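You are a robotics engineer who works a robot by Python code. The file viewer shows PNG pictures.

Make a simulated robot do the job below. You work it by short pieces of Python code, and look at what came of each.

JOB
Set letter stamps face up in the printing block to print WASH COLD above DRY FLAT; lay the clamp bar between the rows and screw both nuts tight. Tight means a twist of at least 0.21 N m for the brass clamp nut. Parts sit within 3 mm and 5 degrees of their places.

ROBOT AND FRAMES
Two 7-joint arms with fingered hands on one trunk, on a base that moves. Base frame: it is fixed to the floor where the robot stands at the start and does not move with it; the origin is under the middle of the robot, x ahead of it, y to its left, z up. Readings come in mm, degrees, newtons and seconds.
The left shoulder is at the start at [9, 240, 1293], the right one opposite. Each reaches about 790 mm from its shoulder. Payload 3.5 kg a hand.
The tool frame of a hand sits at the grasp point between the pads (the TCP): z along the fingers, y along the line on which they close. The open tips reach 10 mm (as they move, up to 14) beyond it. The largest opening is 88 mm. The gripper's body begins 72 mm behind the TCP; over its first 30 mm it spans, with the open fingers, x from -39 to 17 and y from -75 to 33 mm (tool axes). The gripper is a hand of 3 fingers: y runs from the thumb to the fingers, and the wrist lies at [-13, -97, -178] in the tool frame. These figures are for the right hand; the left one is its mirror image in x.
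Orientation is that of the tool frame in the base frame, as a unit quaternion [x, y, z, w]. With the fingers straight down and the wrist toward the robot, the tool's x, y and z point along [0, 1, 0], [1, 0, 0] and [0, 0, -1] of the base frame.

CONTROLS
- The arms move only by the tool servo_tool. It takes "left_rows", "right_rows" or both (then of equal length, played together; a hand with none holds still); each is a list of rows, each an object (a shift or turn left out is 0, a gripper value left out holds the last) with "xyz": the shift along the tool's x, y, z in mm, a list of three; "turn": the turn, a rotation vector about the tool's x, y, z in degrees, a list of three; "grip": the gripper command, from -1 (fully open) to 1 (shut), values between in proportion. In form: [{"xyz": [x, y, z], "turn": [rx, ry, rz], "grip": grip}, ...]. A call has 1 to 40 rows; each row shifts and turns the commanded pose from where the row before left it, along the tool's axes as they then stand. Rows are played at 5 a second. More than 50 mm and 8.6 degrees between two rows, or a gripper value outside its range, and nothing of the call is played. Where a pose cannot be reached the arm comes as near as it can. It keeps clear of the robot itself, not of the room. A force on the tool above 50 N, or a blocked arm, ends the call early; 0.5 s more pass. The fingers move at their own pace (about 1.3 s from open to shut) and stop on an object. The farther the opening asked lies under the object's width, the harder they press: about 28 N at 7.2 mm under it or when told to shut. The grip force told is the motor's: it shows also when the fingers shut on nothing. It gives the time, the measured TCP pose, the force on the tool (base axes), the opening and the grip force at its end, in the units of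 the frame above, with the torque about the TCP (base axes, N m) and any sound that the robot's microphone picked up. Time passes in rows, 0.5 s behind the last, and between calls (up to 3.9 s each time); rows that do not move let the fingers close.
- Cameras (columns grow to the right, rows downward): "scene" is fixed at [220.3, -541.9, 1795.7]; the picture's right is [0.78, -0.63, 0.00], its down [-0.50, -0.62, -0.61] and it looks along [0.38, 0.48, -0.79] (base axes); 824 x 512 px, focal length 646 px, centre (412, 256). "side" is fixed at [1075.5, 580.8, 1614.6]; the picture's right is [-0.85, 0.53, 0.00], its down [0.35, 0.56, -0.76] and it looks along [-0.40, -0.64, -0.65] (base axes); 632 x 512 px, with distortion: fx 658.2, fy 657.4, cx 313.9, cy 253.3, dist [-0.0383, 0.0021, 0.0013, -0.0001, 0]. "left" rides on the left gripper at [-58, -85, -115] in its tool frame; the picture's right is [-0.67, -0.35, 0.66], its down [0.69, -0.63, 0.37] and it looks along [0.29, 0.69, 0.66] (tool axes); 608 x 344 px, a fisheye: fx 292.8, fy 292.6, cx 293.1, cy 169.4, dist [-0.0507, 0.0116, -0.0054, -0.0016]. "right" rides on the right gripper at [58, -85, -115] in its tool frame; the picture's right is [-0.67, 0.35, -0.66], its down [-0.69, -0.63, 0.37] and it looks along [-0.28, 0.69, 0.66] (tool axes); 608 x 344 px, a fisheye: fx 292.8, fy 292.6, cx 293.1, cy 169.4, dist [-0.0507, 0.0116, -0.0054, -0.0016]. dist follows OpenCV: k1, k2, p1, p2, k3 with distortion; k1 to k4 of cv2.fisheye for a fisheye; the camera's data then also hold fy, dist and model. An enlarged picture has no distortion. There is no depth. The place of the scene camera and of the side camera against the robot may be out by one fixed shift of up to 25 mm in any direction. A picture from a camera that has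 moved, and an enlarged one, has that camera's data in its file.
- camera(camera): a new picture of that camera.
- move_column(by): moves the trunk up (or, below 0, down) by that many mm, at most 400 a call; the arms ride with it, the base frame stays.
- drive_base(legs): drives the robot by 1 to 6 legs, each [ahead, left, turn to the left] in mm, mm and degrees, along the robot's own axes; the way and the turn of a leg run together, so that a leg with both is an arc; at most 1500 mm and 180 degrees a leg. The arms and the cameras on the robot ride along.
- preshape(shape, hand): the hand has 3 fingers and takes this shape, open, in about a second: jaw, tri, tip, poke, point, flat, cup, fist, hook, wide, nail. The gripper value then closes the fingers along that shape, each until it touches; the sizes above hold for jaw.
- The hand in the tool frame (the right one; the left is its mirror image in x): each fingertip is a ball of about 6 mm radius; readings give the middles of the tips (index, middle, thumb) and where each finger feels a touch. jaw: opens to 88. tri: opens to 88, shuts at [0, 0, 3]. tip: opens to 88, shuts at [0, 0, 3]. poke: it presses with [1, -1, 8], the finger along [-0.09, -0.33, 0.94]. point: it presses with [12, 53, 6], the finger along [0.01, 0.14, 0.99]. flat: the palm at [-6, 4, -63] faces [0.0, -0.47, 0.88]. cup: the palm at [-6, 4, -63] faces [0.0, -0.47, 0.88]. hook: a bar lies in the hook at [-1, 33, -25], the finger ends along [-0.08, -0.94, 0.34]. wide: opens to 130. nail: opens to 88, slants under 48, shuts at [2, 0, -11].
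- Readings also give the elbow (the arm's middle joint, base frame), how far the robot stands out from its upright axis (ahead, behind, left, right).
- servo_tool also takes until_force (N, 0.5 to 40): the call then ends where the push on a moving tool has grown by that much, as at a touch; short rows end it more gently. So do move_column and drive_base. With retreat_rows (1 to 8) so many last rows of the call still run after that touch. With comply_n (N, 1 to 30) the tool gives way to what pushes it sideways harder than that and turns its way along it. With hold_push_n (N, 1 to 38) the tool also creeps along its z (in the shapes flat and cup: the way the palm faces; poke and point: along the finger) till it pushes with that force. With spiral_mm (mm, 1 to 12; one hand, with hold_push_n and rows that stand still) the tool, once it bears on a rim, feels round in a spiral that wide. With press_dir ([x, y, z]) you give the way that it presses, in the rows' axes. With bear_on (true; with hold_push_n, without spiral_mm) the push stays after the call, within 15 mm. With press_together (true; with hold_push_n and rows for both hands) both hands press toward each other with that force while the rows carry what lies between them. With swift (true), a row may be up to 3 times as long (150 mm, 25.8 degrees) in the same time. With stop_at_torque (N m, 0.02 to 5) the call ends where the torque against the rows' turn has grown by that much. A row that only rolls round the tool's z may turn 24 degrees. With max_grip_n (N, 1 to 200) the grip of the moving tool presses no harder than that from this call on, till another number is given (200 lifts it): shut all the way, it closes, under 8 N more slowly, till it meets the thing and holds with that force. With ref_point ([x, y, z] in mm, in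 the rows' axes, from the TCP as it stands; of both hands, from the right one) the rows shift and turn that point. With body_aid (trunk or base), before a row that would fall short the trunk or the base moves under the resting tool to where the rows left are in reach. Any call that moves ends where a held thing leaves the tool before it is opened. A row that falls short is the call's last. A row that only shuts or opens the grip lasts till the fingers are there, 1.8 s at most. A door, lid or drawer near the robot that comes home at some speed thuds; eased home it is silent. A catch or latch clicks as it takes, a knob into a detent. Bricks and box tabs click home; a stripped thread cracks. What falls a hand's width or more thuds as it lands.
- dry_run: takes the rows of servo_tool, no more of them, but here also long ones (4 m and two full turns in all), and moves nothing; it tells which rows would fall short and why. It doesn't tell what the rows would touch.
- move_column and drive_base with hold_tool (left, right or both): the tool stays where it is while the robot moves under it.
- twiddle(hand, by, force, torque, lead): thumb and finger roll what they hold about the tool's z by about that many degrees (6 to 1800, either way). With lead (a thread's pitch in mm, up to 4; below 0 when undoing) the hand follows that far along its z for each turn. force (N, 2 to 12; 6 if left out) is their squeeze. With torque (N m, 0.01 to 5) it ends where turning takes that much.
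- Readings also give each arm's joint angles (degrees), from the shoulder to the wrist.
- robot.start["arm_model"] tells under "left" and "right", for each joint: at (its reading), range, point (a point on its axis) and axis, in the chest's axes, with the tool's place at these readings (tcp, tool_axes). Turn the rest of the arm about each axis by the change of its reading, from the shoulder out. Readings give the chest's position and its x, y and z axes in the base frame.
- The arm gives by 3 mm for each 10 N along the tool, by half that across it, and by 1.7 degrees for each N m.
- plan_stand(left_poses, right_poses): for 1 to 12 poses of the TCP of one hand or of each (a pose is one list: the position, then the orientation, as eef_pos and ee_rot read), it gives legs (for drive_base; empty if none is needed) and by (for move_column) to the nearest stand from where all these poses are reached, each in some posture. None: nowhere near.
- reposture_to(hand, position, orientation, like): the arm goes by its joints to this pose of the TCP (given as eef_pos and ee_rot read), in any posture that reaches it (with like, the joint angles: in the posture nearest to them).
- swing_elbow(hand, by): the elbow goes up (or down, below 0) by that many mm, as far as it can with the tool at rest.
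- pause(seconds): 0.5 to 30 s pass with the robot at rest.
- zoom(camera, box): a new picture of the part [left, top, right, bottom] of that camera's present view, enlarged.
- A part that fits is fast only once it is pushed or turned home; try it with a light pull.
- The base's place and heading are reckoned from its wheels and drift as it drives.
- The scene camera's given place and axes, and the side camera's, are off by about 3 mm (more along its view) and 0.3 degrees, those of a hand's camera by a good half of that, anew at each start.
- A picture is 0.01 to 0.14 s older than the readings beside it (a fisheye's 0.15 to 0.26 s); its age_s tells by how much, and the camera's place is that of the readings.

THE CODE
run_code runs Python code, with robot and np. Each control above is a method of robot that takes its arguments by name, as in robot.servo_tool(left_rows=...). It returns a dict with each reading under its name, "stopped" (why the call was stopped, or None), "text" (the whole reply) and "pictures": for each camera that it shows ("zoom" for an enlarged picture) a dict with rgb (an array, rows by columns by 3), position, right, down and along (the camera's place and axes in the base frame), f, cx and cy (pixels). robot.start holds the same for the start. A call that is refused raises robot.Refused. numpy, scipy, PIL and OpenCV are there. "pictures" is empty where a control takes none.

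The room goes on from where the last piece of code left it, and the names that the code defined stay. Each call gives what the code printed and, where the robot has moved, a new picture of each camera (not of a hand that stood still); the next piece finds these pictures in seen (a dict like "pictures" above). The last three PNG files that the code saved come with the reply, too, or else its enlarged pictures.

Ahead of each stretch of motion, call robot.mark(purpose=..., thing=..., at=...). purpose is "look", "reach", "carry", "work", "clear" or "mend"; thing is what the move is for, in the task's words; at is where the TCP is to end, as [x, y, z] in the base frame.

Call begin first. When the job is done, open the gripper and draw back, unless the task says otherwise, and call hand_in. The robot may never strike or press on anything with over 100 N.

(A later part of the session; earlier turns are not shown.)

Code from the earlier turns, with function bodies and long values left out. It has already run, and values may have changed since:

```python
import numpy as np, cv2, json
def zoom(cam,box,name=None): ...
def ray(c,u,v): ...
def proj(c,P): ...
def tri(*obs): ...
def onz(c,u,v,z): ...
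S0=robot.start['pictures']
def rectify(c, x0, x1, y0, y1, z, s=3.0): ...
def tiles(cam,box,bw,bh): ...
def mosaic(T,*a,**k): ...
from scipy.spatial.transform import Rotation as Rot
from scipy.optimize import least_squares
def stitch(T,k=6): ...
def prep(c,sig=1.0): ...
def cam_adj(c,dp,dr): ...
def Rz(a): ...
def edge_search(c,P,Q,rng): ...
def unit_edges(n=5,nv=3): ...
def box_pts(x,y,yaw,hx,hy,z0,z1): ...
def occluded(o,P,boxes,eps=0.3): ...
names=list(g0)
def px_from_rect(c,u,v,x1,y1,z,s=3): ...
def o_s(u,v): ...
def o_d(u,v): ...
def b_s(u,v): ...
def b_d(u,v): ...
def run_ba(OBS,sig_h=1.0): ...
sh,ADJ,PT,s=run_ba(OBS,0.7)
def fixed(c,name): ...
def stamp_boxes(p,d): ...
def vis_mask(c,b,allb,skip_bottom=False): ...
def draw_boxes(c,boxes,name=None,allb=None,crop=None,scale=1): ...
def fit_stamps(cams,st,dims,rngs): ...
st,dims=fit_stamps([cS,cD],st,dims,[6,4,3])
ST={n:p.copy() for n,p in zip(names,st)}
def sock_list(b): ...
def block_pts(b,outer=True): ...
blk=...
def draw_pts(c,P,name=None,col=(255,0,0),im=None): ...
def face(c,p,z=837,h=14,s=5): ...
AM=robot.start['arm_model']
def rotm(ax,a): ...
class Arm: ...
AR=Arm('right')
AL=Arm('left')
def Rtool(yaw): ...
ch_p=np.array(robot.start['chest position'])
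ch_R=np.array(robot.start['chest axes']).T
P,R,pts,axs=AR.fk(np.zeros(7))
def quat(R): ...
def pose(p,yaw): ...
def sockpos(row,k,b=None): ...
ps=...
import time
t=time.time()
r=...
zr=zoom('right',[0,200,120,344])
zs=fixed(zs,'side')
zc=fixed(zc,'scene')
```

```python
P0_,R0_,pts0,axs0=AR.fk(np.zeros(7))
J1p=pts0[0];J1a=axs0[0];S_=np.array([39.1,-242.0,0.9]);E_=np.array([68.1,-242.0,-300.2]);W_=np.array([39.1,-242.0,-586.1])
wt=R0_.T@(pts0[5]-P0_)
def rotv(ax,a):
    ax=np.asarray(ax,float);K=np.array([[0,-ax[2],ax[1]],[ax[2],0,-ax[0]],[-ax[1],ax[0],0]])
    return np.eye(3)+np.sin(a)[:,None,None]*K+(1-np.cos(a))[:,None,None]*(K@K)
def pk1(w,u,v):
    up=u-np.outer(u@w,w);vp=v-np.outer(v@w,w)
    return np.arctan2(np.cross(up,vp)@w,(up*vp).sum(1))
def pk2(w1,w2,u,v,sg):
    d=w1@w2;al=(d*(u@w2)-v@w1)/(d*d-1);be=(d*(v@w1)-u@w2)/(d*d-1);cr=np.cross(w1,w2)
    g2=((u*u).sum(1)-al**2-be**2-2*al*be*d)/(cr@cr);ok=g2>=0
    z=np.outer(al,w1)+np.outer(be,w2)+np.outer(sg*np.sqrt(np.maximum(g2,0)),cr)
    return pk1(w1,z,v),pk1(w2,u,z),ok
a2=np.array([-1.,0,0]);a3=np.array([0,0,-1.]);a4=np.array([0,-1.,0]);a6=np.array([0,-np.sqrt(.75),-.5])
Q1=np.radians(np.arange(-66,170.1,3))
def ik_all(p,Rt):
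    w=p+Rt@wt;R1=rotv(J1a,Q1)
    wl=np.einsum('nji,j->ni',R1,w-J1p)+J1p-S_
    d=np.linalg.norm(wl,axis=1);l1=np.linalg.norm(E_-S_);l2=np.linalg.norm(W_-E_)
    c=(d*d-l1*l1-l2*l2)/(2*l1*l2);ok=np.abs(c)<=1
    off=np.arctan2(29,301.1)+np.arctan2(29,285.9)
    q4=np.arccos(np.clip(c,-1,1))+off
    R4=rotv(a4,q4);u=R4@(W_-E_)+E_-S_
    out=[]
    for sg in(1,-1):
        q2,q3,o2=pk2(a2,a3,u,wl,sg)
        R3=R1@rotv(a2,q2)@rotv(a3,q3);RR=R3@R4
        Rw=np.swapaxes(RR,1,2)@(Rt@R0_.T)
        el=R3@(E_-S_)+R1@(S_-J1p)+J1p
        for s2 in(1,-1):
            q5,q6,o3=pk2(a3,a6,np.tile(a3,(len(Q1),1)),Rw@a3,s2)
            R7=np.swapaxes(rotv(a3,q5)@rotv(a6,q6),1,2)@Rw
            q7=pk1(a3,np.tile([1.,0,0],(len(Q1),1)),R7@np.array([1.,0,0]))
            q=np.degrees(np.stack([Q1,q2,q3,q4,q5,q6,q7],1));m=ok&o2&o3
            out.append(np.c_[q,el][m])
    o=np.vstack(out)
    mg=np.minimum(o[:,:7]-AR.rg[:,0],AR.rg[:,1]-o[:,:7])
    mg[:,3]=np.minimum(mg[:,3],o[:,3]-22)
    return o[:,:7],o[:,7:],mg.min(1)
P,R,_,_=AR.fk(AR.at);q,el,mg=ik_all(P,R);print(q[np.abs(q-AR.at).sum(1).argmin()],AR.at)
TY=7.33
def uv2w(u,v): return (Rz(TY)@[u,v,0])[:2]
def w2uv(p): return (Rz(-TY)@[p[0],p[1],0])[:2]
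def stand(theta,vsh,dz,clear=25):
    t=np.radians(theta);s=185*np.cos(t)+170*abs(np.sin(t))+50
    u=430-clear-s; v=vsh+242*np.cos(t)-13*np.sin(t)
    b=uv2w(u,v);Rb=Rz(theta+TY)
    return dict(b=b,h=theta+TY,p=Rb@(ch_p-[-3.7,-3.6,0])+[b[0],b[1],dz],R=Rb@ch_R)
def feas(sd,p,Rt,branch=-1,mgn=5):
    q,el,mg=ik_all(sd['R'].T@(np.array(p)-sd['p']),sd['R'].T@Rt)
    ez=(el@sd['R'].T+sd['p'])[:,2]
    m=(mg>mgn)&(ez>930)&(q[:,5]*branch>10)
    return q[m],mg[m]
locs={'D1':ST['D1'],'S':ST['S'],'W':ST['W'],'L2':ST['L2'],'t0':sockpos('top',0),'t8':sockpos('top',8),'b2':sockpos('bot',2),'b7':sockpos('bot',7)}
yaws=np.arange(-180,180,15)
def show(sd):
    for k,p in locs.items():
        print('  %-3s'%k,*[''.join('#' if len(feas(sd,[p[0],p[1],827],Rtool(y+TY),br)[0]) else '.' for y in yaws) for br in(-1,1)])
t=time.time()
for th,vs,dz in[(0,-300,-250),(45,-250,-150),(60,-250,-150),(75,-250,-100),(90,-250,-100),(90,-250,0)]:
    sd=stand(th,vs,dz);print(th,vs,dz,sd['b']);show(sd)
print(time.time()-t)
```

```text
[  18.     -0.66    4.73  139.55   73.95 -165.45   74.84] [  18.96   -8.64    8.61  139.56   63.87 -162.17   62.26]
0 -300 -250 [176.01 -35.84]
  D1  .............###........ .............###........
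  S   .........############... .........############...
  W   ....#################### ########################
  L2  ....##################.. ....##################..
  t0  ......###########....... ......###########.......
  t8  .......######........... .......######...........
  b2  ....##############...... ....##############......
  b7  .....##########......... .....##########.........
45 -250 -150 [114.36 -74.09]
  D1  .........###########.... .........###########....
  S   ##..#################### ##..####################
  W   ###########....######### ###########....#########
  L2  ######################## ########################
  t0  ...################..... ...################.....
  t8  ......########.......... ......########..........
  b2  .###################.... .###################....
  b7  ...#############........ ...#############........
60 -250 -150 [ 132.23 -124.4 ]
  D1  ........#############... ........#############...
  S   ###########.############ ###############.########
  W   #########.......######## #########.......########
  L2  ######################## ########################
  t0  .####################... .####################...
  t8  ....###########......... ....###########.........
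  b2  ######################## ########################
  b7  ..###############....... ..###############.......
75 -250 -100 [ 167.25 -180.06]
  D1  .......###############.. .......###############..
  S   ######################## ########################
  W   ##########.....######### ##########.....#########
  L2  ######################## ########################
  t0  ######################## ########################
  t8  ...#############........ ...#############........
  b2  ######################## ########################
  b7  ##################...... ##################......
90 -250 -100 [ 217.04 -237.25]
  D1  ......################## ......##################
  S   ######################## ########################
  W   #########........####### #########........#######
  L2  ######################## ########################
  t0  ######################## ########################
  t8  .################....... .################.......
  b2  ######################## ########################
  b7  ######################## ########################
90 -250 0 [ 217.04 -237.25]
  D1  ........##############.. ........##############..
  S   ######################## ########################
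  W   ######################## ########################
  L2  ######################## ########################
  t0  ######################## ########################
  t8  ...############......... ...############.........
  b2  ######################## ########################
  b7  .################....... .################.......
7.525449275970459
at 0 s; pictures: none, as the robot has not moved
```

```python
def best(sd,p,Rt,br):
    q,el,mg=ik_all(sd['R'].T@(np.array(p)-sd['p']),sd['R'].T@Rt)
    ez=(el@sd['R'].T+sd['p'])[:,2]
    m=(mg>3)&(ez>930)&(q[:,5]*br>10)
    if not m.any(): return None
    q=q[m];ez=ez[m];mg=mg[m]
    cost=(((q-AR.rg.mean(1))/(np.ptp(AR.rg,axis=1)/2))**4).sum(1)
    i=cost.argmin();return np.r_[q[i],ez[i],mg[i]].round().astype(int)
sd=stand(75,-270,-50)
print(sd['b'])
for k in('S','L2','t0','t8'):
    p=locs[k];print(k)
    for y in range(-180,180,30):
        print('  %4d'%y,best(sd,[p[0],p[1],827],Rtool(y+TY),-1),best(sd,[p[0],p[1],827],Rtool(y+TY),1))
```

```text
[ 169.8  -199.89]
S
  -180 [  36   43  -22   47  123 -114  -76 1079   25] [  51   55  -74   48  -76   89   34 1146   26]
  -150 [  48   38  -33   30  125 -130  -97 1103    8] [  60   44  -90   30  -85  109   -2 1144    8]
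  -120 [  51   31  -29   27  113 -143 -114 1102    5] [  63   38  -94   27 -102  118  -29 1142    5]
   -90 [  51   37  -53   43  118 -139 -131 1106   21] [  69   40 -107   43 -103  109  -38 1169   21]
   -60 [  51   44  -65   62  109 -131 -150 1117   22] [  72   45 -110   62 -116  100  -44 1191   37]
   -30 [  30   -8   30   78  -16 -117  121  988   15] [  75   49 -114   78 -130   90  -49 1213   33]
     0 [  18   -4   19   91   -8 -103   90  961   19] [  75   56 -117   92 -148   81  -56 1225   16]
    30 [  9  31 -12  98  29 -97  92 988  46] [  12   41  -22   99  158   96 -136 1018    6]
    60 [   9   51  -24  100   41  -68   68 1051   44] [ 15  -8  37 100 154  84 136 955  10]
    90 [  18   67  -42   94   63  -38   28 1121   50] [  42   76  -79   95 -143   21 -138 1190   21]
   120 [  12   47  -10   81   95  -71  -30 1042   59] [  48   74  -85   82  -51   24  108 1195   60]
   150 [  24   49  -20   65  117  -87  -58 1068   43] [  42   65  -67   66  -66   61   71 1153   44]
L2
  -180 [ -12   72  -12   77  140 -100  -97 1142   24] [  12   89  -60   79  -63   77   18 1217   57]
  -150 [   0   76  -28   79  138 -108 -112 1157   26] [  24   87  -70   80  -83   88    1 1213   58]
  -120 [   9   79  -42   86  128 -110 -127 1171   36] [  33   86  -78   87 -101   92  -12 1218   57]
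   -90 [  15   82  -53   97  113 -107 -142 1187   30] [  39   86  -86   97 -120   92  -22 1226   44]
   -60 [  18  -12   62  108  -18 -114  106  957   11] [  39   88  -89  108 -141   91  -31 1232   23]
   -30 [  -9    1   34  116   10 -115  102  942   24] [ -21   33   10  115  133  129 -127 1004   29]
     0 [-24  13  26 120  22 -95  82 970  24] [ -33   49    4  120  159   95 -116 1075    5]
    30 [ -33   21   26  119   37  -73   49 1005   25] [   9  100  -77  121  158   56  -54 1267    6]
    60 [ -33   22   33  113   64  -68    4 1010   31] [   3  102  -75  114  130   35  -42 1280   30]
    90 [ -27   25   40  103   91  -85  -29 1003   39] [  -3  102  -68  104   68   23    0 1278   40]
   120 [ -24   36   34   92  111  -99  -50 1026   42] [   0   99  -66   93    3   36   33 1263   48]
   150 [ -21   52   18   82  127 -105  -70 1073   37] [   3   94  -59   83  -36   58   32 1237   53]
t0
  -180 [ -18   57   35   39  123 -144 -115 1096   17] [  -6   84  -67   40  -55  100  -33 1183   18]
  -150 [ -24   59   23   54  118 -138 -135 1106   26] [   0   90  -73   55  -66   87  -40 1215   33]
  -120 [  33   31  116   72  -45 -106  123 1034   31] [   0   96  -72   72  -83   72  -41 1244   50]
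   -90 [ 27  18 106  87 -33 -96  91 991  41] [   0  100  -74   87 -104   58  -37 1268   47]
   -60 [ 12   8  94  99  -7 -93  69 953  31] [  -6  103  -73   99 -134   48  -28 1284   30]
   -30 [-15   7  72 104  23 -88  60 957  30] [  36   18  129  103  139   71  133 1006   18]
     0 [-24   8  71 101  45 -76  26 974  31] [  -9  104  -88  102  141   44    2 1287   23]
    30 [-24  13  77  93  71 -82 -12 982  36] [ -15  101  -88   93  101   51   10 1275   46]
    60 [ -27   22   75   79   94  -94  -39 1007   39] [ -18   97  -87   79   66   61   11 1256   48]
    90 [ -27   34   70   62  110 -112  -59 1038   39] [ -21   92  -79   62   33   73    8 1231   40]
   120 [ -24   46   61   45  120 -128  -78 1070   23] [ -18   86  -73   46   -1   88   -1 1199   24]
   150 [ -18   54   50   34  121 -141  -97 1089   12] [ -12   82  -67   35  -34  101  -18 1174   13]
t8
  -180 None None
  -150 None None
  -120 [  -6   41  108   47   -7 -109  125 1038   25] [ -21   86  -80   47  -50   59  -74 1201   25]
   -90 [ -9  28 101  68   1 -97  93 995  46] [ -18   93  -89   68  -60   26  -65 1238   46]
   -60 [-18  19  95  78  18 -83  64 986  42] [ -42   94  -63   78 -147   15   -4 1257   17]
   -30 [-27  16  91  78  40 -70  29 999  39] [ -24   92  -95   78  130   34   53 1237   34]
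     0 [ -30   20   95   68   67  -72  -13 1015   36] [ -33   86  -91   68  101   55   44 1218   33]
    30 [ -33   31   98   47   88  -86  -48 1052   25] [ -39   76  -85   47   73   72   36 1186   25]
    60 None None
    90 None None
   120 None None
   150 None None
at 0 s; pictures: none, as the robot has not moved
```

```python
def rel(n): return (ST[n][2]-TY+180)%360-180
print({n:round(rel(n)) for n in names})
post={'L':Rz(blk[2])@[0,145,0]+[blk[0],blk[1],853],'R':Rz(blk[2])@[0,-145,0]+[blk[0],blk[1],853]}
print(post,PT['postL'])
need=[('W',ST['W'],172.5),('t8',sockpos('top',8),0),('D1',ST['D1'],-9),('t0',sockpos('top',0),180),('T',ST['T'],8),('H',ST['H'],106),('H-',ST['H'],-74),('O',ST['O'],106),('O-',ST['O'],-74),
('A2',ST['A2'],-62.5),('R-',ST['R'],-82),('b6r',sockpos('bot',6),180),('F',ST['F'],48),('F-',ST['F'],228),('b3r',sockpos('bot',3),180),('Y',ST['Y'],115),('pR',post['R'],-30),('bar',[523,22],0)]
print(' '*14,*['%4s'%n[0] for n in need])
for th in(70,80,90):
  for vs in(-240,-280,-320):
    for dz in(0,-50):
        sd=stand(th,vs,dz,28);row=[]
        for nm,p,y in need:
            q,mg=feas(sd,[p[0],p[1],827],Rtool(y+TY),-1,0)
            row.append(int(mg.max()) if len(mg) else -1)
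        print('%3d %5d %4d'%(th,vs,dz),*['%4d'%v for v in row])
sc=fixed(S0['side'],'side')
print([onz(sc,u,v,0) for u,v in[(390,146),(472,107),(290,183),(520,130),(500,250),(632,60)]])
zoom('right',[0,150,250,344],'a.png');zoom('left',[420,200,608,344],'b.png')
```

```text
{'D1': 171, 'H': -74, 'C': 37, 'T': 8, 'U': -176, 'S': 45, 'A1': -9, 'O': -74, 'L1': 7, 'A2': -63, 'R': -82, 'P': 1, 'W': 172, 'Y': 115, 'F': -132, 'L2': -147, 'D2': 94, 'E': 1}
{'L': array([ 800.04, -242.19,  853.  ]), 'R': array([ 837.02, -529.82,  853.  ])} [ 800.1  -242.46  853.25]
                  W   t8   D1   t0    T    H   H-    O   O-   A2   R-  b6r    F   F-  b3r    Y   pR  bar
 70  -240    0   45   15   40   -1   57   38   13   52   31   37   41   -1   36   40   -1   39   27   24
 70  -240  -50   38   31   50   -1   53   48   27   44   36   40   44   -1   28   32   14   38   39   15
 70  -280    0   42   31   27   -1   50   30   -1   57   29   35   39   -1   38   39    5   42   39   29
 70  -280  -50   37   43   39    2   55   42   10   48   34   38   42   -1   30   31   24   38   45   20
 70  -320    0   44   42    4   -1   39   19   -1   60   25   31   38   -1   41   33   16   45   49   35
 70  -320  -50   40   48   25   10   49   34   -1   53   30   35   41   14   32   30   27   38   48   26
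 80  -240    0   39   28   44   -1   54   46   25   47   37   41   45   -1   31   40   17   33   37   23
 80  -240  -50   33   36   42   20   49   56   29   38   40   40   41    6   23   32   23   32   36   14
 80  -280    0   42   39   34    8   51   40   -1   51   34   38   43   -1   34   38   25   35   41   28
 80  -280  -50   35   39   45   25   51   50   22   43   38   42   43   22   25   31   24   31   39   19
 80  -320    0   44   43   17   13   43   31   -1   57   31   35   41   17   36   37   31   38   44   30
 80  -320  -50   39   42   32   28   53   42   -1   48   35   39   40   23   28   29   24   32   42   24
 90  -240    0   33   33   45   22   50   54   32   42   41   45   47    8   27   39   24   24   33   23
 90  -240  -50   27   31   49   21   47   57   31   34   43   38   38   17   18   33   15   24   33   14
 90  -280    0   39   36   39   27   45   47   13   47   38   43   47   23   29   37   24   27   36   27
 90  -280  -50   30   35   50   24   40   57   30   38   41   45   42   15   21   31   16   26   36   19
 90  -320    0   43   39   25   30   45   40   -1   52   35   38   44   24   32   36   24   31   39   33
 90  -320  -50   34   37   38   26   50   50    6   43   38   41   39   15   24   30   17   27   39   24
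[array([ -621.02, -1461.19,     0.  ]), array([-1203.41, -1543.76,     0.  ]), array([  -76.32, -1446.22,     0.  ]), array([-1245.34, -1250.34,     0.  ]), array([-527.88, -647.09,    0.  ]), array([-2396.22, -1486.75,     0.  ])]
at 0 s; pictures: a.png, b.png
```

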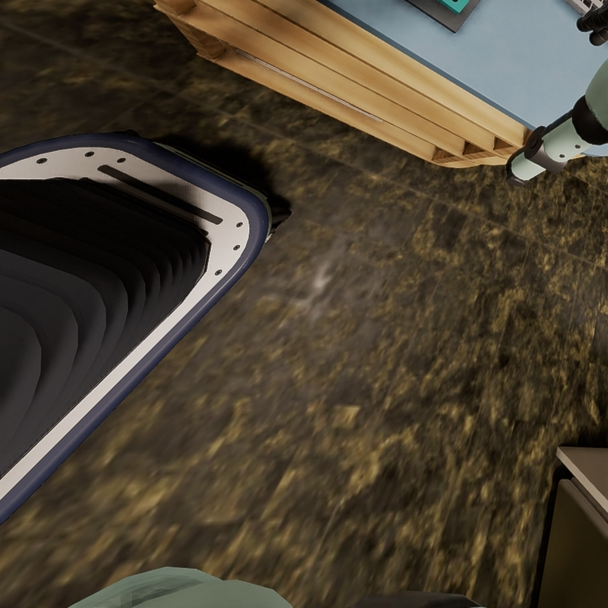

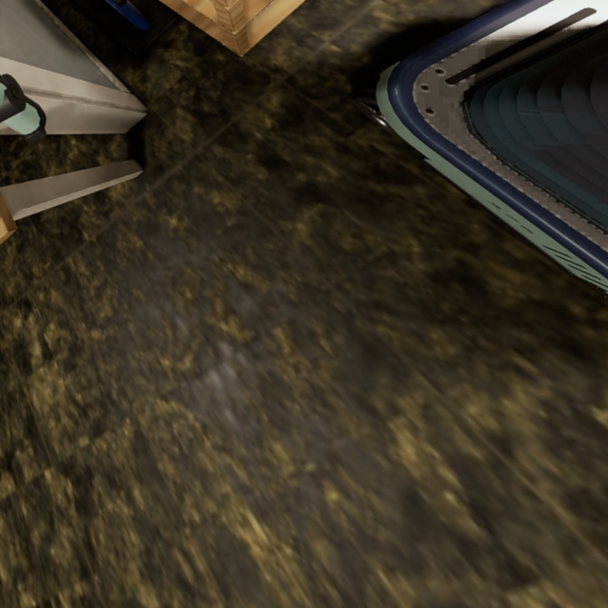

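```python
za=zoom('right',[0,150,250,344]);zb=zoom('left',[420,200,608,344])
print('table foot',w2uv(onz(zb,243,54,0)),w2uv(onz(zb,304,0,0)),w2uv(onz(za,450,167,0)),w2uv(onz(za,215,60,0)))
for z in(40,75,110): print(z,'wheel R',onz(za,291,213,z),onz(za,270,240,z),'wheel L',onz(zb,360,103,z),onz(zb,385,126,z),'side',onz(zs,355,500,z),onz(zs,595,340,z))
zoom('right',[30,235,75,275],'a.png');zoom('left',[530,215,580,255],'b.png');zoom('side',[540,420,632,512],'c.png')
```

```text
table foot [432.21 207.22] [432.78 -10.97] [ 444.69 -552.78] [438.45 190.94]
40 wheel R [ 218.19 -190.83   40.  ] [ 160.24 -200.72   40.  ] wheel L [198.25 180.86  40.  ] [148.01 187.97  40.  ] side [148.15 179.05  40.  ] [-175.56  186.03   40.  ]
75 wheel R [ 220.43 -189.95   75.  ] [ 164.23 -199.54   75.  ] wheel L [199.37 186.75  75.  ] [150.6  193.65  75.  ] side [168.61 187.96  75.  ] [-147.89  194.78   75.  ]
110 wheel R [ 222.66 -189.07  110.  ] [ 168.22 -198.36  110.  ] wheel L [200.49 192.63 110.  ] [153.2  199.32 110.  ] side [189.07 196.87 110.  ] [-120.23  203.53  110.  ]
at 0 s; pictures: a.png, b.png, c.png
```

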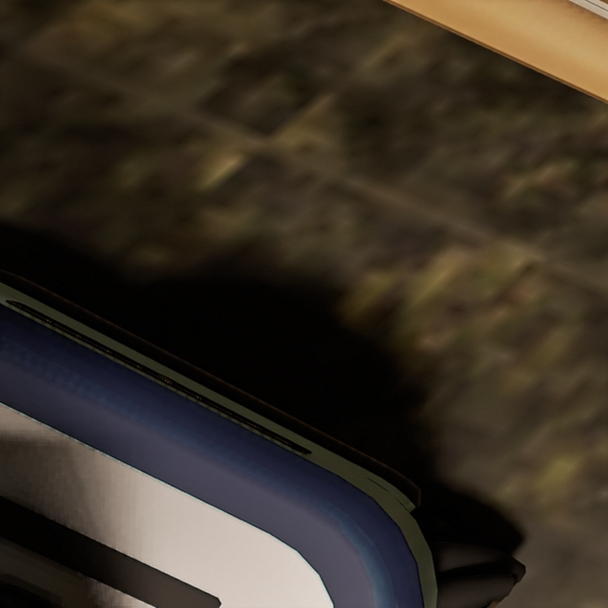

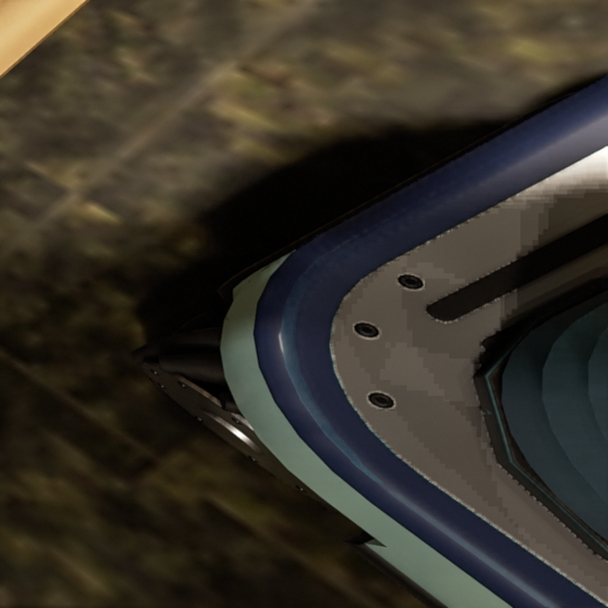

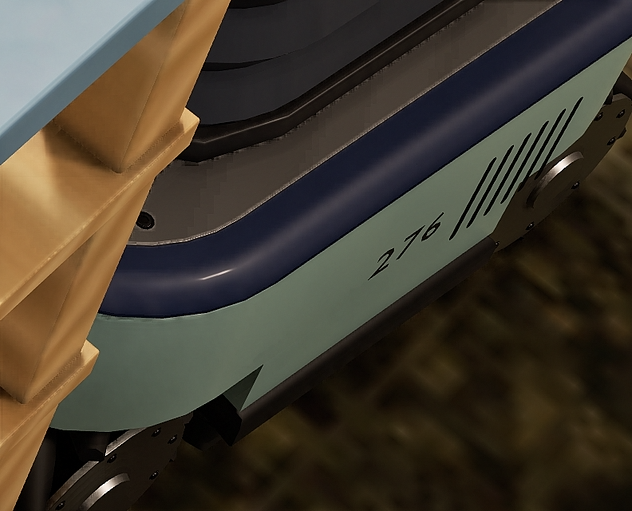

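```python
def leg_to(cur,xy,h):
    th=np.radians(h-cur[2]);D=(Rz(-cur[2])@[xy[0]-cur[0],xy[1]-cur[1],0])[:2]
    if abs(th)<1e-4: return [float(D[0]),float(D[1]),0.0]
    ct=1/np.tan(th/2);v=th/2*np.array([[ct,1],[-1,ct]])@D
    return [float(v[0]),float(v[1]),float(np.degrees(th))]
cur=robot.start['robot x, y, heading']
tgt=uv2w(115,-293);lg=leg_to(cur,tgt,97.33);print(tgt,lg)
e=Rz(97.33)@[380,-219,0]+[tgt[0],tgt[1],1079]
robot.mark(purpose='reach',thing='letter stamps',at=[float(v) for v in e])
r=robot.drive_base(legs=[lg]);print(r['text'])
```

```text
[ 151.44 -275.93] [-115.40276691026855, -335.2339067050667, 97.33]
clock: 4.9
left_eef_pos: [-315.1, 15.0, 1115.0]
left_ee_rot: [-0.034, 0.999, 0.0, 0.001]
left_wrist_force: [-0.3, -0.2, -0.3]
left_torque: [-0.02, 0.0, 0.01]
left_width: 87.5
left_gripper_force: 0.1
left_shape: jaw
left_fingertips: [[-4.8, 49.7, 1.8], [9.2, 49.7, 2.8], [1.2, -49.5, 1.2]]
left_joint angles: [-22.6, 67.8, 34.6, 129.9, 94.9, -89.6, 47.1]
left_elbow: [-373.4, -351.8, 1201.0]
right_eef_pos: [341.6, 115.4, 1079.6]
right_ee_rot: [-0.035, 0.999, -0.001, 0.001]
right_wrist_force: [-0.4, 0.0, -0.1]
right_torque: [0.0, -0.01, -0.02]
right_width: 87.8
right_gripper_force: 0.1
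right_shape: jaw
right_fingertips: [[5.2, 49.3, 1.9], [-9.1, 50.1, 3.7], [-0.3, -49.6, 0.8]]
right_joint angles: [18.6, -7.0, 7.6, 139.5, 65.7, -162.8, 64.8]
right_elbow: [337.0, -130.9, 1014.1]
trunk travel left (down, up): [-366.0, 88.0]
robot x, y, heading: [145.9, -276.2, 93.9]
stands out: [439.0, 255.0, 593.0, 304.0]
chest position: [146.2, -298.1, 1291.7]
chest axes: [[-0.0689, 0.9974, -0.0224], [-0.9976, -0.0689, -0.0005], [-0.002, 0.0223, 0.9997]]
cut short: leg 1
at 5 s; pictures: scene, right, left, side
```

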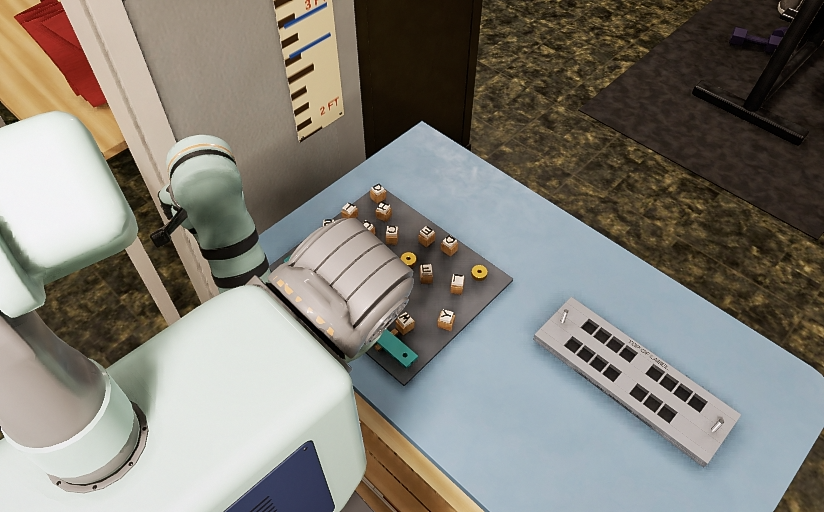

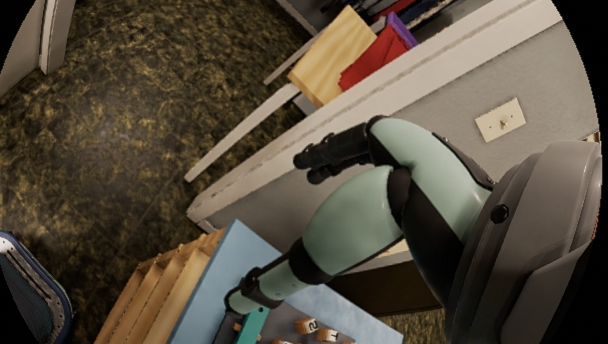

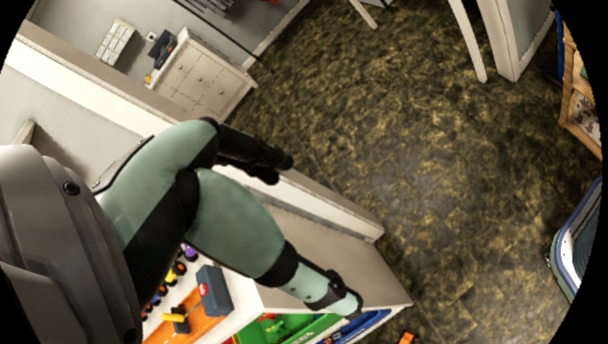

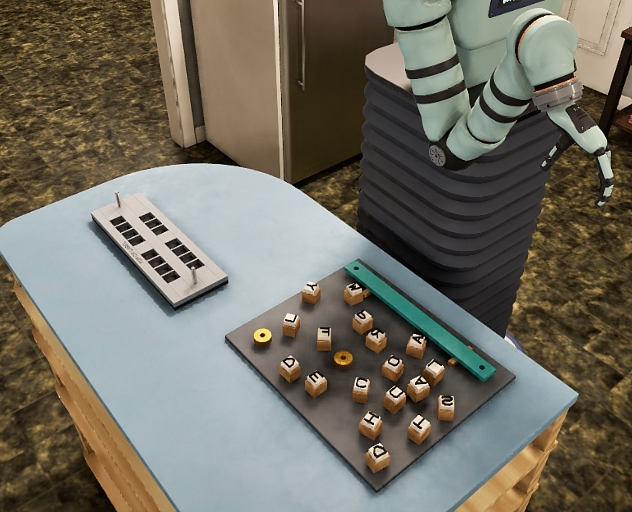

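```python
print(r['stopped'],[k for k in r.keys()])
L=seen['left'];print([onz(L,u,v,0) for u,v in[(412,305),(385,235),(375,243),(408,340),(520,82),(255,85)]])
zoom('left',[250,200,480,344],'a.png');zoom('left',[430,150,608,344],'b.png')
zr2=zoom('right',[130,200,410,344],'c.png')
```

```text
None ['stopped', 'text', 'clock', 'left_eef_pos', 'left_ee_rot', 'left_wrist_force', 'left_torque', 'left_width', 'left_gripper_force', 'left_shape', 'left_fingertips', 'left_joint angles', 'left_elbow', 'right_eef_pos', 'right_ee_rot', 'right_wrist_force', 'right_torque', 'right_width', 'right_gripper_force', 'right_shape', 'right_fingertips', 'right_joint angles', 'right_elbow', 'trunk travel left (down, up)', 'robot x, y, heading', 'stands out', 'chest position', 'chest axes', 'cut short', 'pictures']
[array([-615.38,   99.81,    0.  ]), array([-570.71,  455.73,    0.  ]), array([-631.93,  453.38,    0.  ]), array([-700.63,  -34.36,    0.  ]), array([443.95, 565.08,   0.  ]), array([-864.75, 2363.42,    0.  ])]
at 5 s; pictures: a.png, b.png, c.png
```

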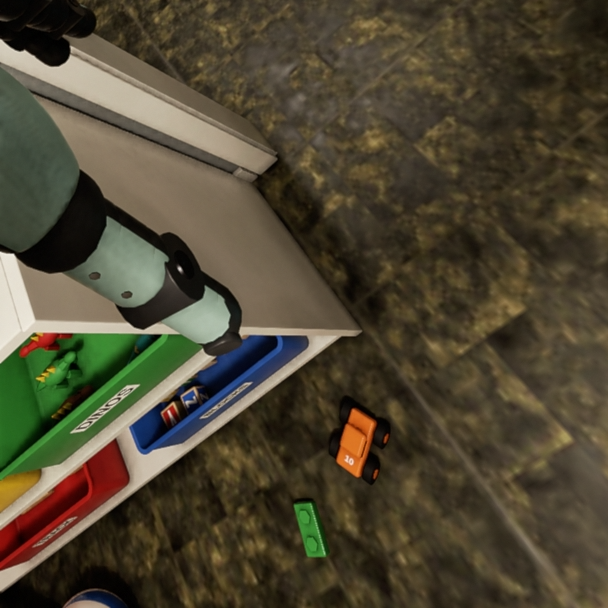

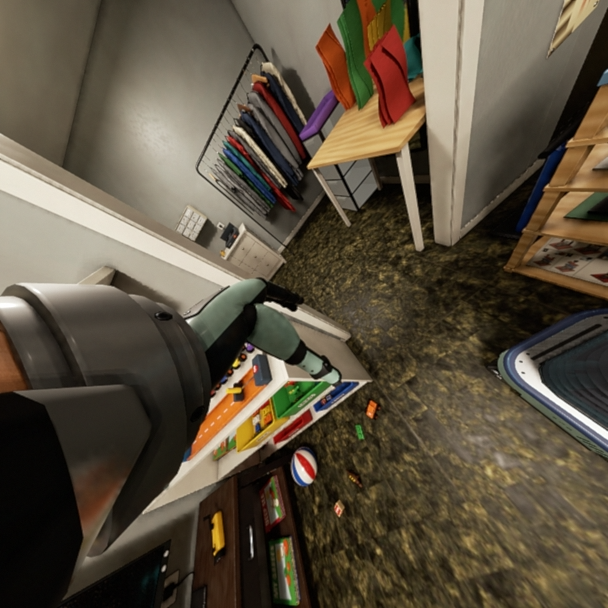

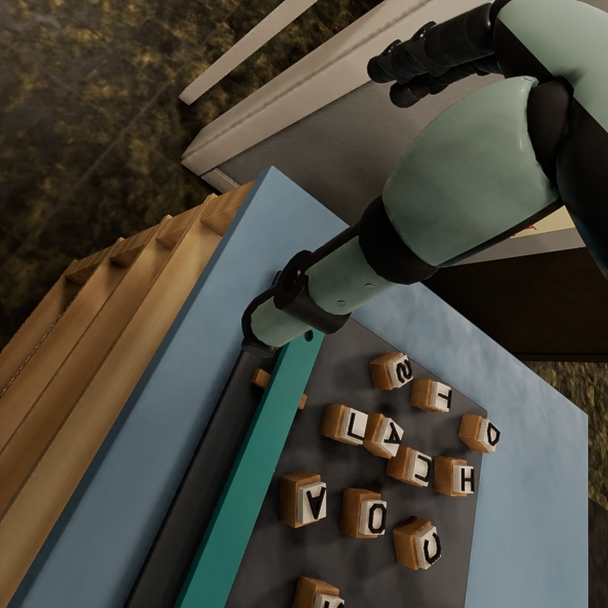

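```python
def cam_corr(c,x,ref):
    # x: dx,dy,dz,dyaw : reported base frame -> measured world
    R=Rz(x[3]);d=dict(c);d['position']=R@(np.array(c['position'])-ref)+ref+x[:3]
    for k in('right','down','along'): d[k]=R@np.array(c[k])
    return d
ref=np.array([145.9,-276.2,0])
obs=[([*ST['S'][:2],836],(403,371)),([*ST['T'][:2],836],(442,397)),([*ST['D1'][:2],836],(492,435)),([*ST['L1'][:2],836],(357,425)),([*ST['A2'][:2],836],(315,503)),([*ST['O'][:2],836],(377,519)),([*ST['C'][:2],836],(431,550)),([*ST['H'][:2],836],(466,480)),(PT['holeL'],(309,336)),([400.5,268.5,800],(271,165))]
f=lambda x:np.concatenate([proj(cam_corr(zr2,x,ref),np.array(p))-uv for p,uv in obs])
s=least_squares(f,np.zeros(4));print(s.x,s.fun)
def fit_cam_edges(c,mk,x0,boxes,allb,rngs,prior=None,extra=None):
    x=np.array(x0,float)
    for rng in rngs:
        cc=mk(c,x);Ps=[];Ts=[]
        for b in boxes:
            P,T,_,_=box_pts(*b);m=vis_mask(cc,b,allb);Ps.append(P[m]);Ts.append(T[m])
        if extra is not None:
            P,T=extra;m=~occluded(np.array(cc['position']),P,allb);Ps.append(P[m]);Ts.append(T[m])
        P=np.vstack(Ps);T=np.vstack(Ts)
        tg,n,ok=edge_search(cc,P,P+T,rng);P,tg,n=P[ok],tg[ok],n[ok]
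        def f(x_):
            r_=((proj(mk(c,x_),P)-tg)*n).sum(1)
            return r_ if prior is None else np.r_[r_,(x_-x0)/prior]
        s=least_squares(f,x,loss='cauchy',f_scale=max(0.6,rng/5));x=s.x
    return x,np.median(np.abs(s.fun)),len(P)
prep(zr2)
allb=[b for n in names for b in stamp_boxes(ST[n],dims)]
x,e,n=fit_cam_edges(zr2,lambda c,x:cam_corr(c,x,ref),s.x,allb,allb,[4,3,2,2]);print(x,e,n)
draw_boxes(cam_corr(zr2,x,ref),allb,'a.png',scale=2,crop=(500,640,1100,1216))
print('true base uv',w2uv(ref+x[:3]),'heading',93.9+x[3]);drift1=x
```

```text
[ 4.84 -3.44 -5.32  0.22] [ 0.07 -0.47  1.7  -0.62  0.4   0.16 -0.6   1.17 -1.26  1.09 -1.12 -0.26  0.19 -1.18  1.12 -0.33 -1.41 -1.15  1.86  1.5 ]
[ 2.14 -5.16 -2.52  0.25] 0.1844097821688711 394
true base uv [ 110.94 -297.95] heading 94.15489475391789
at 5 s; pictures: a.png
```

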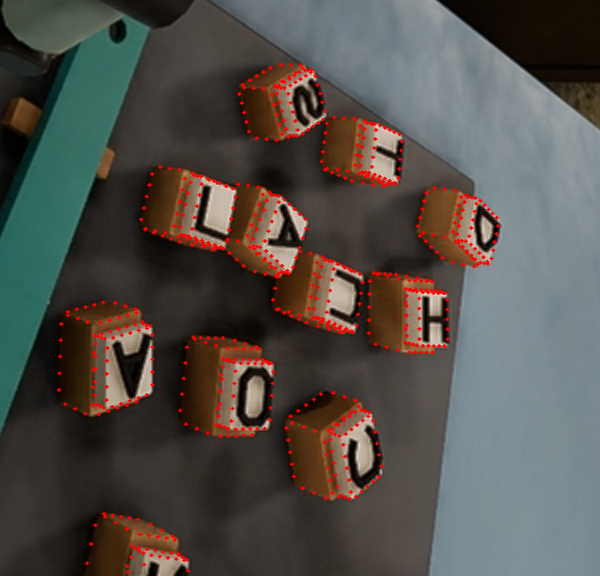

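```python
cur=[*(ref+drift1[:3])[:2],93.9+drift1[3]]
tgt=uv2w(184,-293);lg=leg_to(cur,tgt,97.0);print(lg)
e=Rz(97)@[380,-219,0]+[tgt[0],tgt[1],1079]
robot.mark(purpose='reach',thing='letter stamps',at=[float(v) for v in e])
r=robot.drive_base(legs=[lg]);print(r['text']);last=r
```

```text
[7.185049554100802, -72.8842975244657, 2.845105246082113]
clock: 6.5
left_eef_pos: [-251.2, 6.4, 1115.9]
left_ee_rot: [-0.058, 0.998, -0.001, 0.0]
left_wrist_force: [0.1, 0.6, -0.1]
left_torque: [-0.01, 0.03, -0.04]
left_width: 87.5
left_gripper_force: 0.0
left_shape: jaw
left_fingertips: [[-4.8, 49.7, 1.8], [9.2, 49.7, 2.8], [1.2, -49.5, 1.2]]
left_joint angles: [-22.6, 67.9, 34.6, 129.9, 94.9, -89.6, 47.1]
left_elbow: [-295.9, -358.7, 1201.3]
right_eef_pos: [399.4, 139.8, 1077.9]
right_ee_rot: [-0.059, 0.998, -0.001, -0.001]
right_wrist_force: [0.7, 0.6, -0.7]
right_torque: [0.01, 0.02, 0.01]
right_width: 87.8
right_gripper_force: 0.0
right_shape: jaw
right_fingertips: [[5.2, 49.3, 1.9], [-9.1, 50.1, 3.7], [-0.3, -49.6, 0.8]]
right_joint angles: [18.6, -7.0, 7.6, 139.5, 65.7, -162.8, 64.8]
right_elbow: [402.6, -107.5, 1011.1]
trunk travel left (down, up): [-366.0, 88.0]
robot x, y, heading: [220.9, -260.7, 96.4]
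stands out: [440.0, 252.0, 590.0, 307.0]
chest position: [225.0, -282.7, 1291.9]
chest axes: [[-0.116, 0.993, -0.0233], [-0.9932, -0.116, 0.0021], [-0.0006, 0.0233, 0.9997]]
at 7 s; pictures: scene, right, left, side
```

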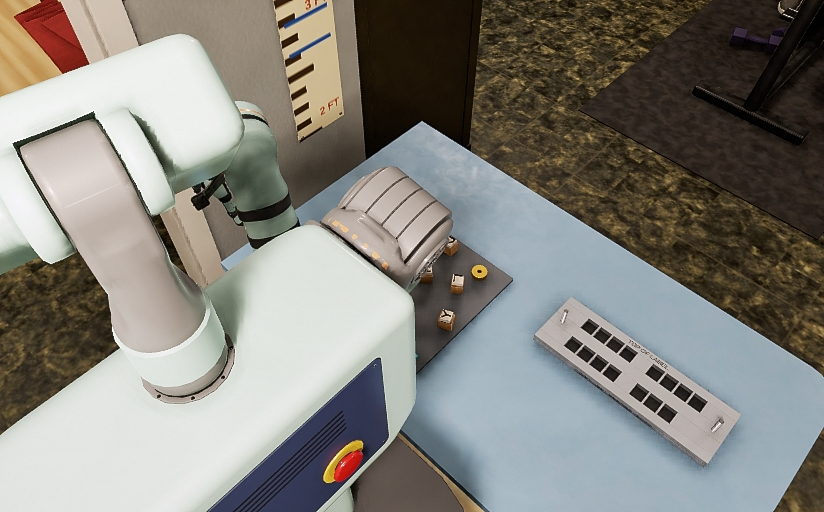

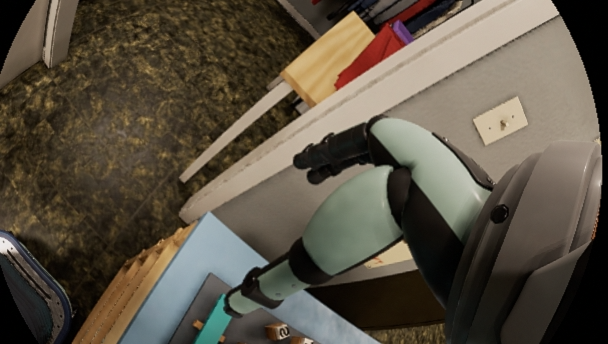

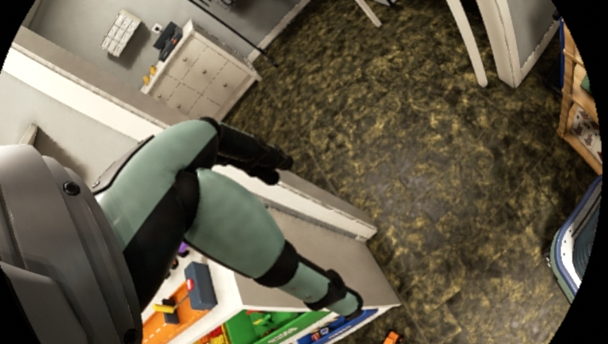

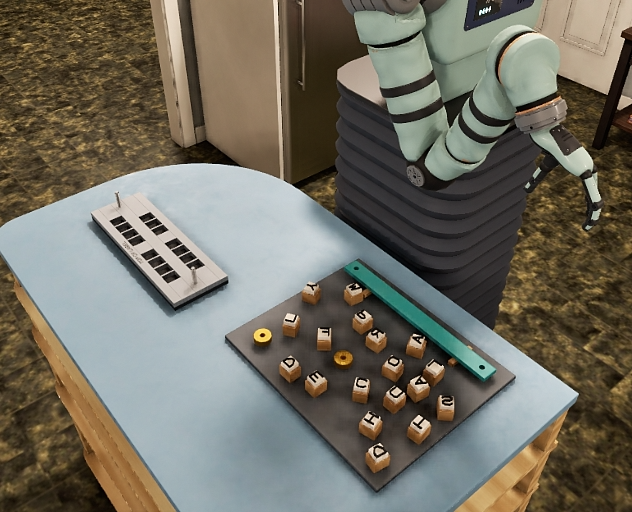

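```python
def Rq(q): return Rot.from_quat(q).as_matrix()
def yaw_of(R): return np.degrees(np.arctan2(R[1,1],R[0,1]))
def meas(r): return np.array(r['right_eef_pos'],float),Rq(r['right_ee_rot'])
def to_rows(p0,R0,poses):
    rows=[];p,R=np.array(p0,float),R0
    for pn,Rn,g in poses:
        row={'xyz':[round(float(v),3) for v in R.T@(pn-p)],'turn':[round(float(v),3) for v in np.degrees(Rot.from_matrix(R.T@Rn).as_rotvec())]}
        if g is not None: row['grip']=float(g)
        rows.append(row);p,R=np.array(pn,float),Rn
    return rows
def sstep(t): t=np.clip(t,0,1);return t*t*(3-2*t)
def gopen(w): return 1-w/44.
def arc_path(p0,y0,p1,y1,zt,up=25,down=20,via=None,n=400):
    """straight up by `up`, rounded arch at height zt, straight down by `down`; yaw turns on the arch"""
    p0=np.array(p0,float);p1=np.array(p1,float)
    a=p0+[0,0,up];b=p1+[0,0,down]
    t=np.linspace(0,1,n);h=sstep(t)
    xy=a[:2]+np.outer(h,b[:2]-a[:2])
    if via is not None: xy=xy+np.outer(4*h*(1-h),via)
    k=0.3
    z=np.where(t<k,a[2]+(zt-a[2])*np.sin(np.pi/2*np.clip(t/k,0,1)),np.where(t>1-k,b[2]+(zt-b[2])*np.sin(np.pi/2*np.clip((1-t)/k,0,1)),zt))
    P=np.c_[xy,z];Y=y0+(y1-y0)*h
    s=np.linspace(0,1,30)[:,None]
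    P=np.vstack([p0+(a-p0)*s,P,b+(p1-b)*s]);Y=np.r_[np.full(30,y0),Y,np.full(30,y1)]
    return P,Y
def line_path(p0,y0,p1,y1,n=100):
    s=np.linspace(0,1,n);return np.array(p0)+np.outer(s,np.array(p1,float)-p0),y0+(y1-y0)*s
def sample(P,Y,v=42,w=8.3,ramp=2.5,nmin=2):
    d=np.maximum(np.linalg.norm(np.diff(P,axis=0),axis=1)/v,np.abs(np.diff(Y))/w)+1e-9
    S=np.r_[0,np.cumsum(d)];L=S[-1]
    for N in range(nmin,80):
        k=np.arange(N)+.5;sp=np.minimum(1,np.minimum(k,N-k)/ramp)
        if sp.sum()>=L: break
    u=np.cumsum(sp)/sp.sum()*L
    return np.stack([np.interp(u,S,P[:,i]) for i in range(3)],1),np.interp(u,S,Y)
def make_rows(p0,R0,P,Y,g=None,gat=0,**k):
    """R0's small tilt is blended out along the way"""
    Ps,Ys=sample(P,Y,**k);N=len(Ps)
    err=Rot.from_matrix(R0@Rtool(Y[0]).T).as_rotvec()
    poses=[(Ps[i],Rot.from_rotvec(err*(1-(i+1)/N)).as_matrix()@Rtool(Ys[i]),g if (g is not None and i>=gat) else None) for i in range(N)]
    return to_rows(p0,R0,poses)
def dry(wps,st=None):
    p,R=meas(last) if st is None else st;y=ycur;rows=[]
    poses=[]
    for pn,yn in wps:
        n=int(max(1,np.ceil(abs(yn-y)/80)))
        for i in range(1,n+1): poses.append((p+(np.array(pn)-p)*i/n,Rtool(y+(yn-y)*i/n),None))
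        p,y=np.array(pn,float),yn
    r=robot.dry_run(right_rows=to_rows(*meas(last),poses));return r
ycur=yaw_of(meas(last)[1]);print(ycur)
def at(n,z=830): return [ST[n][0]-2,ST[n][1]+5,z]
def so(row,k,z=832): p=sockpos(row,k);return [p[0]-2,p[1]+5,z]
r=dry([(at('D2',880),101),(at('D2'),101),(at('D2',900),101),(so('bot',7,900),7),(so('bot',7),7)]);print(r)
r=dry([(at('D2',880),101),(at('D1',900),-1.5),(at('D1'),-1.5),(at('D1',900),-1.5),(so('bot',7,900),187),(so('bot',7),187)]);print(r['text'])
r=dry([(at('D2',880),101),(at('D1',900),-1.5),(at('D1'),-1.5),(at('D1',900),-1.5),(so('top',0,900),187),(so('top',0),187)]);print(r['text'])
r=dry([(at('W',900),180),(at('W'),180),(at('W',900),180),(so('top',8,900),7),(so('top',8),7)]);print(r['text'])
r=dry([(at('D2',880),101),(at('R',900),-75),(at('R'),-75),(at('R',900),-75),(so('bot',6,900),7),(so('bot',6),7)]);print(r['text'])
r=dry([(at('F',900),235.7),(at('F'),235.7),(at('F',900),235.7),(so('bot',3,900),7),(so('bot',3),7)]);print(r['text'])
r=dry([(at('F',900),55.7),(at('F'),55.7),(at('F',900),55.7),(so('bot',3,900),187),(so('bot',3),187)]);print(r['text'])
```

```text
96.76668908653191
{'stopped': None, 'text': "right hand would fall short: row 5, 6 (row 5: the arm would meet the robot's body; short by 66.0 mm and 13.0 degrees; another posture of the arm reaches the last pose; with body_aid the robot looks for a place from which the rows are in reach)\nright fingertips at the last pose, as now bent (base frame): [[847.0, -453.0, 833.0], [850.0, -467.0, 832.0], [749.0, -470.0, 834.0]]", 'right hand would fall short': "row 5, 6 (row 5: the arm would meet the robot's body; short by 66.0 mm and 13.0 degrees; another posture of the arm reaches the last pose; with body_aid the robot looks for a place from which the rows are in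 reach)", 'right fingertips at the last pose, as now bent (base frame)': [[847.0, -453.0, 833.0], [850.0, -467.0, 832.0], [749.0, -470.0, 834.0]], 'pictures': {}}
every row is in reach
right fingertips at the last pose, as now bent (base frame): [[751.0, -475.0, 833.0], [748.0, -461.0, 832.0], [849.0, -458.0, 834.0]]
every row is in reach
right fingertips at the last pose, as now bent (base frame): [[778.0, -288.0, 833.0], [775.0, -274.0, 832.0], [875.0, -271.0, 834.0]]
every row is in reach
right fingertips at the last pose, as now bent (base frame): [[900.0, -473.0, 833.0], [902.0, -486.0, 832.0], [802.0, -490.0, 834.0]]
right hand would fall short: row 4, 5, 6, 7, 8, 9 (row 4: the arm would meet the robot's body; short by 14.0 mm and 16.0 degrees; another posture of the arm reaches the last pose; with body_aid the robot looks for a place from which the rows are in reach)
right fingertips at the last pose, as now bent (base frame): [[843.0, -428.0, 833.0], [846.0, -441.0, 832.0], [746.0, -444.0, 834.0]]
every row is in reach
right fingertips at the last pose, as now bent (base frame): [[834.0, -350.0, 833.0], [837.0, -364.0, 832.0], [736.0, -367.0, 834.0]]
right hand would fall short: row 1 (row 1: joint 4 at its end (1 is at the shoulder); short by 282.0 mm and 32.0 degrees; another posture of the arm reaches the last pose; with body_aid the robot looks for a place from which the rows are in reach)
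right fingertips at the last pose, as now bent (base frame): [[738.0, -372.0, 833.0], [735.0, -358.0, 832.0], [835.0, -355.0, 834.0]]
at 7 s; pictures: scene, side
```

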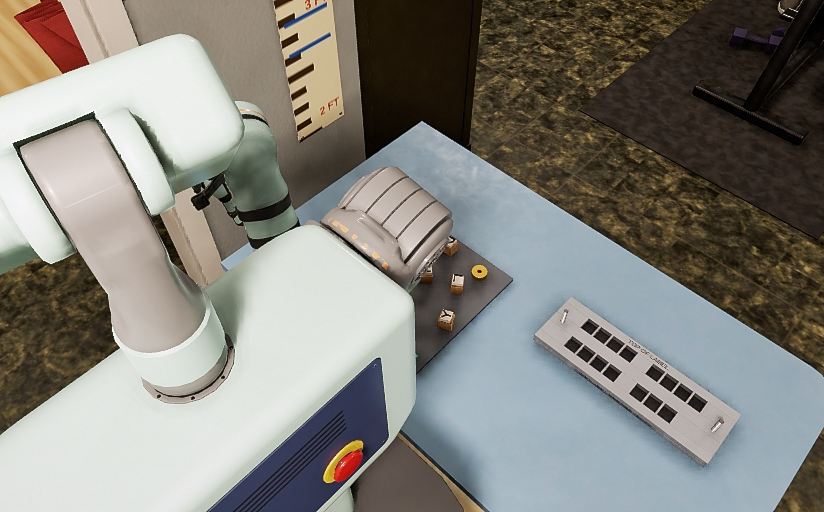

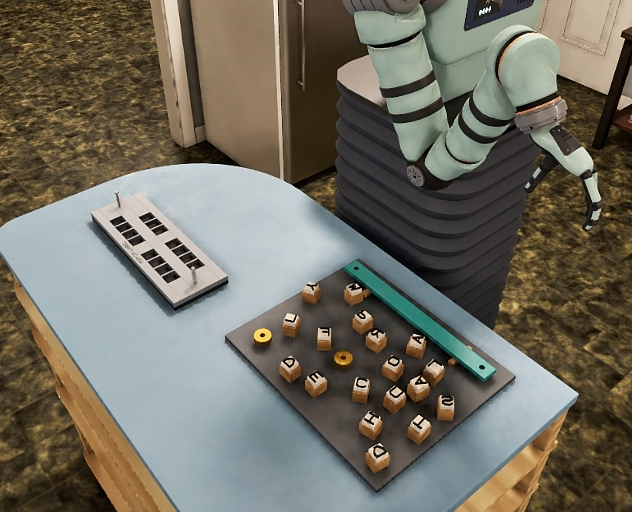

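```python
REF=np.array([220.9,-260.7,0.]);COR=np.array([2.1,-5.2,-2.0,0.25])
def W2B(p): return Rz(-COR[3])@(np.array(p,float)-REF-COR[:3])+REF
def B2W(p): return Rz(COR[3])@(np.array(p,float)-REF)+REF+COR[:3]
LOG=[]
CMD={'p':meas(last)[0],'R':meas(last)[1],'y':ycur}
def brief(r):
    p,R=meas(r)
    return 'stop=%s p=%s yaw=%.2f tilt=%s F=%s w=%.1f gf=%.1f q=%s el=%s'%(r['stopped'],p,yaw_of(R),np.degrees(R[:2,2]),r['right_wrist_force'],r['right_width'],r['right_gripper_force'],np.round(r['right_joint angles']).astype(int).tolist(),np.round(r['right_elbow']).astype(int).tolist())
KNOWN=set(robot.start.keys())
def play(rows,pend=None,yend=None,**kw):
    global last
    r=robot.servo_tool(right_rows=rows,**kw);last=r;LOG.append(r)
    if pend is not None: CMD.update(p=np.array(pend,float),R=Rtool(yend),y=yend)
    print(brief(r),'| err',meas(r)[0]-CMD['p'])
    ex={k:v for k,v in r.items() if k not in KNOWN}
    if ex: print('   ',ex)
    return r
def grasp_pose(n,flip=0,z=828.,xo=-2.0):
    y=ST[n][2]+flip
    p=np.array([ST[n][0],ST[n][1],z])-Rtool(y)@[xo,0,0]
    return W2B(p),y-COR[3]
pg,yg=grasp_pose('D2');ph=pg+[0,0,45]
P,Y=line_path(CMD['p'],CMD['y'],ph,yg,200)
s=np.linspace(0,1,200);P[:,:2]=CMD['p'][:2]+np.outer(1-(1-s)**1.6,ph[:2]-CMD['p'][:2])
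rows=make_rows(CMD['p'],CMD['R'],P,Y,g=gopen(37));print(len(rows),robot.dry_run(right_rows=rows)['text'])
robot.mark(purpose='reach',thing='letter stamp D',at=pg.tolist())
r=play(rows,ph,yg);print(r['text'])
```

```text
13 every row is in reach
right fingertips at the last pose, as now bent (base frame): [[737.0, 59.0, 876.0], [751.0, 63.0, 875.0], [761.0, -37.0, 877.0]]
stop=None p=[752.3  12.1 878.7] yaw=100.78 tilt=[ 0.02 -0.23] F=[0.4, 0.1, 0.6] w=37.1 gf=0.1 q=[-12, 15, 57, 99, 82, -102, -25] el=[565, -262, 1015] | err [-1.16 -2.53  3.7 ]
    {"right joints allow a turn about the tool's z of": [230.0, -220.0]}
clock: 10.3
left_eef_pos: [-253.3, 5.7, 1114.9]
left_ee_rot: [-0.058, 0.998, 0.0, 0.001]
left_wrist_force: [-0.4, -0.1, 0.6]
left_torque: [0.01, -0.01, -0.02]
left_width: 87.5
left_gripper_force: 0.0
left_shape: jaw
left_fingertips: [[-4.8, 49.7, 1.8], [9.2, 49.7, 2.8], [1.2, -49.5, 1.2]]
left_joint angles: [-22.6, 67.9, 34.6, 129.9, 94.9, -89.6, 47.1]
left_elbow: [-296.9, -361.6, 1200.1]
right_eef_pos: [752.3, 12.1, 878.7]
right_ee_rot: [-0.094, 0.996, -0.002, 0.0]
right_wrist_force: [0.4, 0.1, 0.6]
right_torque: [0.0, 0.02, 0.03]
right_width: 37.1
right_gripper_force: 0.1
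right_shape: jaw
right_fingertips: [[4.9, 24.0, 2.3], [-8.9, 25.3, 2.8], [0.2, -24.6, 2.7]]
right_joint angles: [-11.6, 15.4, 57.4, 98.7, 82.4, -101.9, -25.0]
right_elbow: [564.8, -261.7, 1014.7]
right joints allow a turn about the tool's z of: [230.0, -220.0]
trunk travel left (down, up): [-366.0, 88.0]
robot x, y, heading: [220.5, -260.8, 96.4]
stands out: [383.0, 252.0, 593.0, 637.0]
chest position: [221.2, -284.1, 1292.7]
chest axes: [[-0.116, 0.993, -0.0222], [-0.9932, -0.1161, -0.0003], [-0.0029, 0.022, 0.9998]]
at 10 s; pictures: scene, right, side
```

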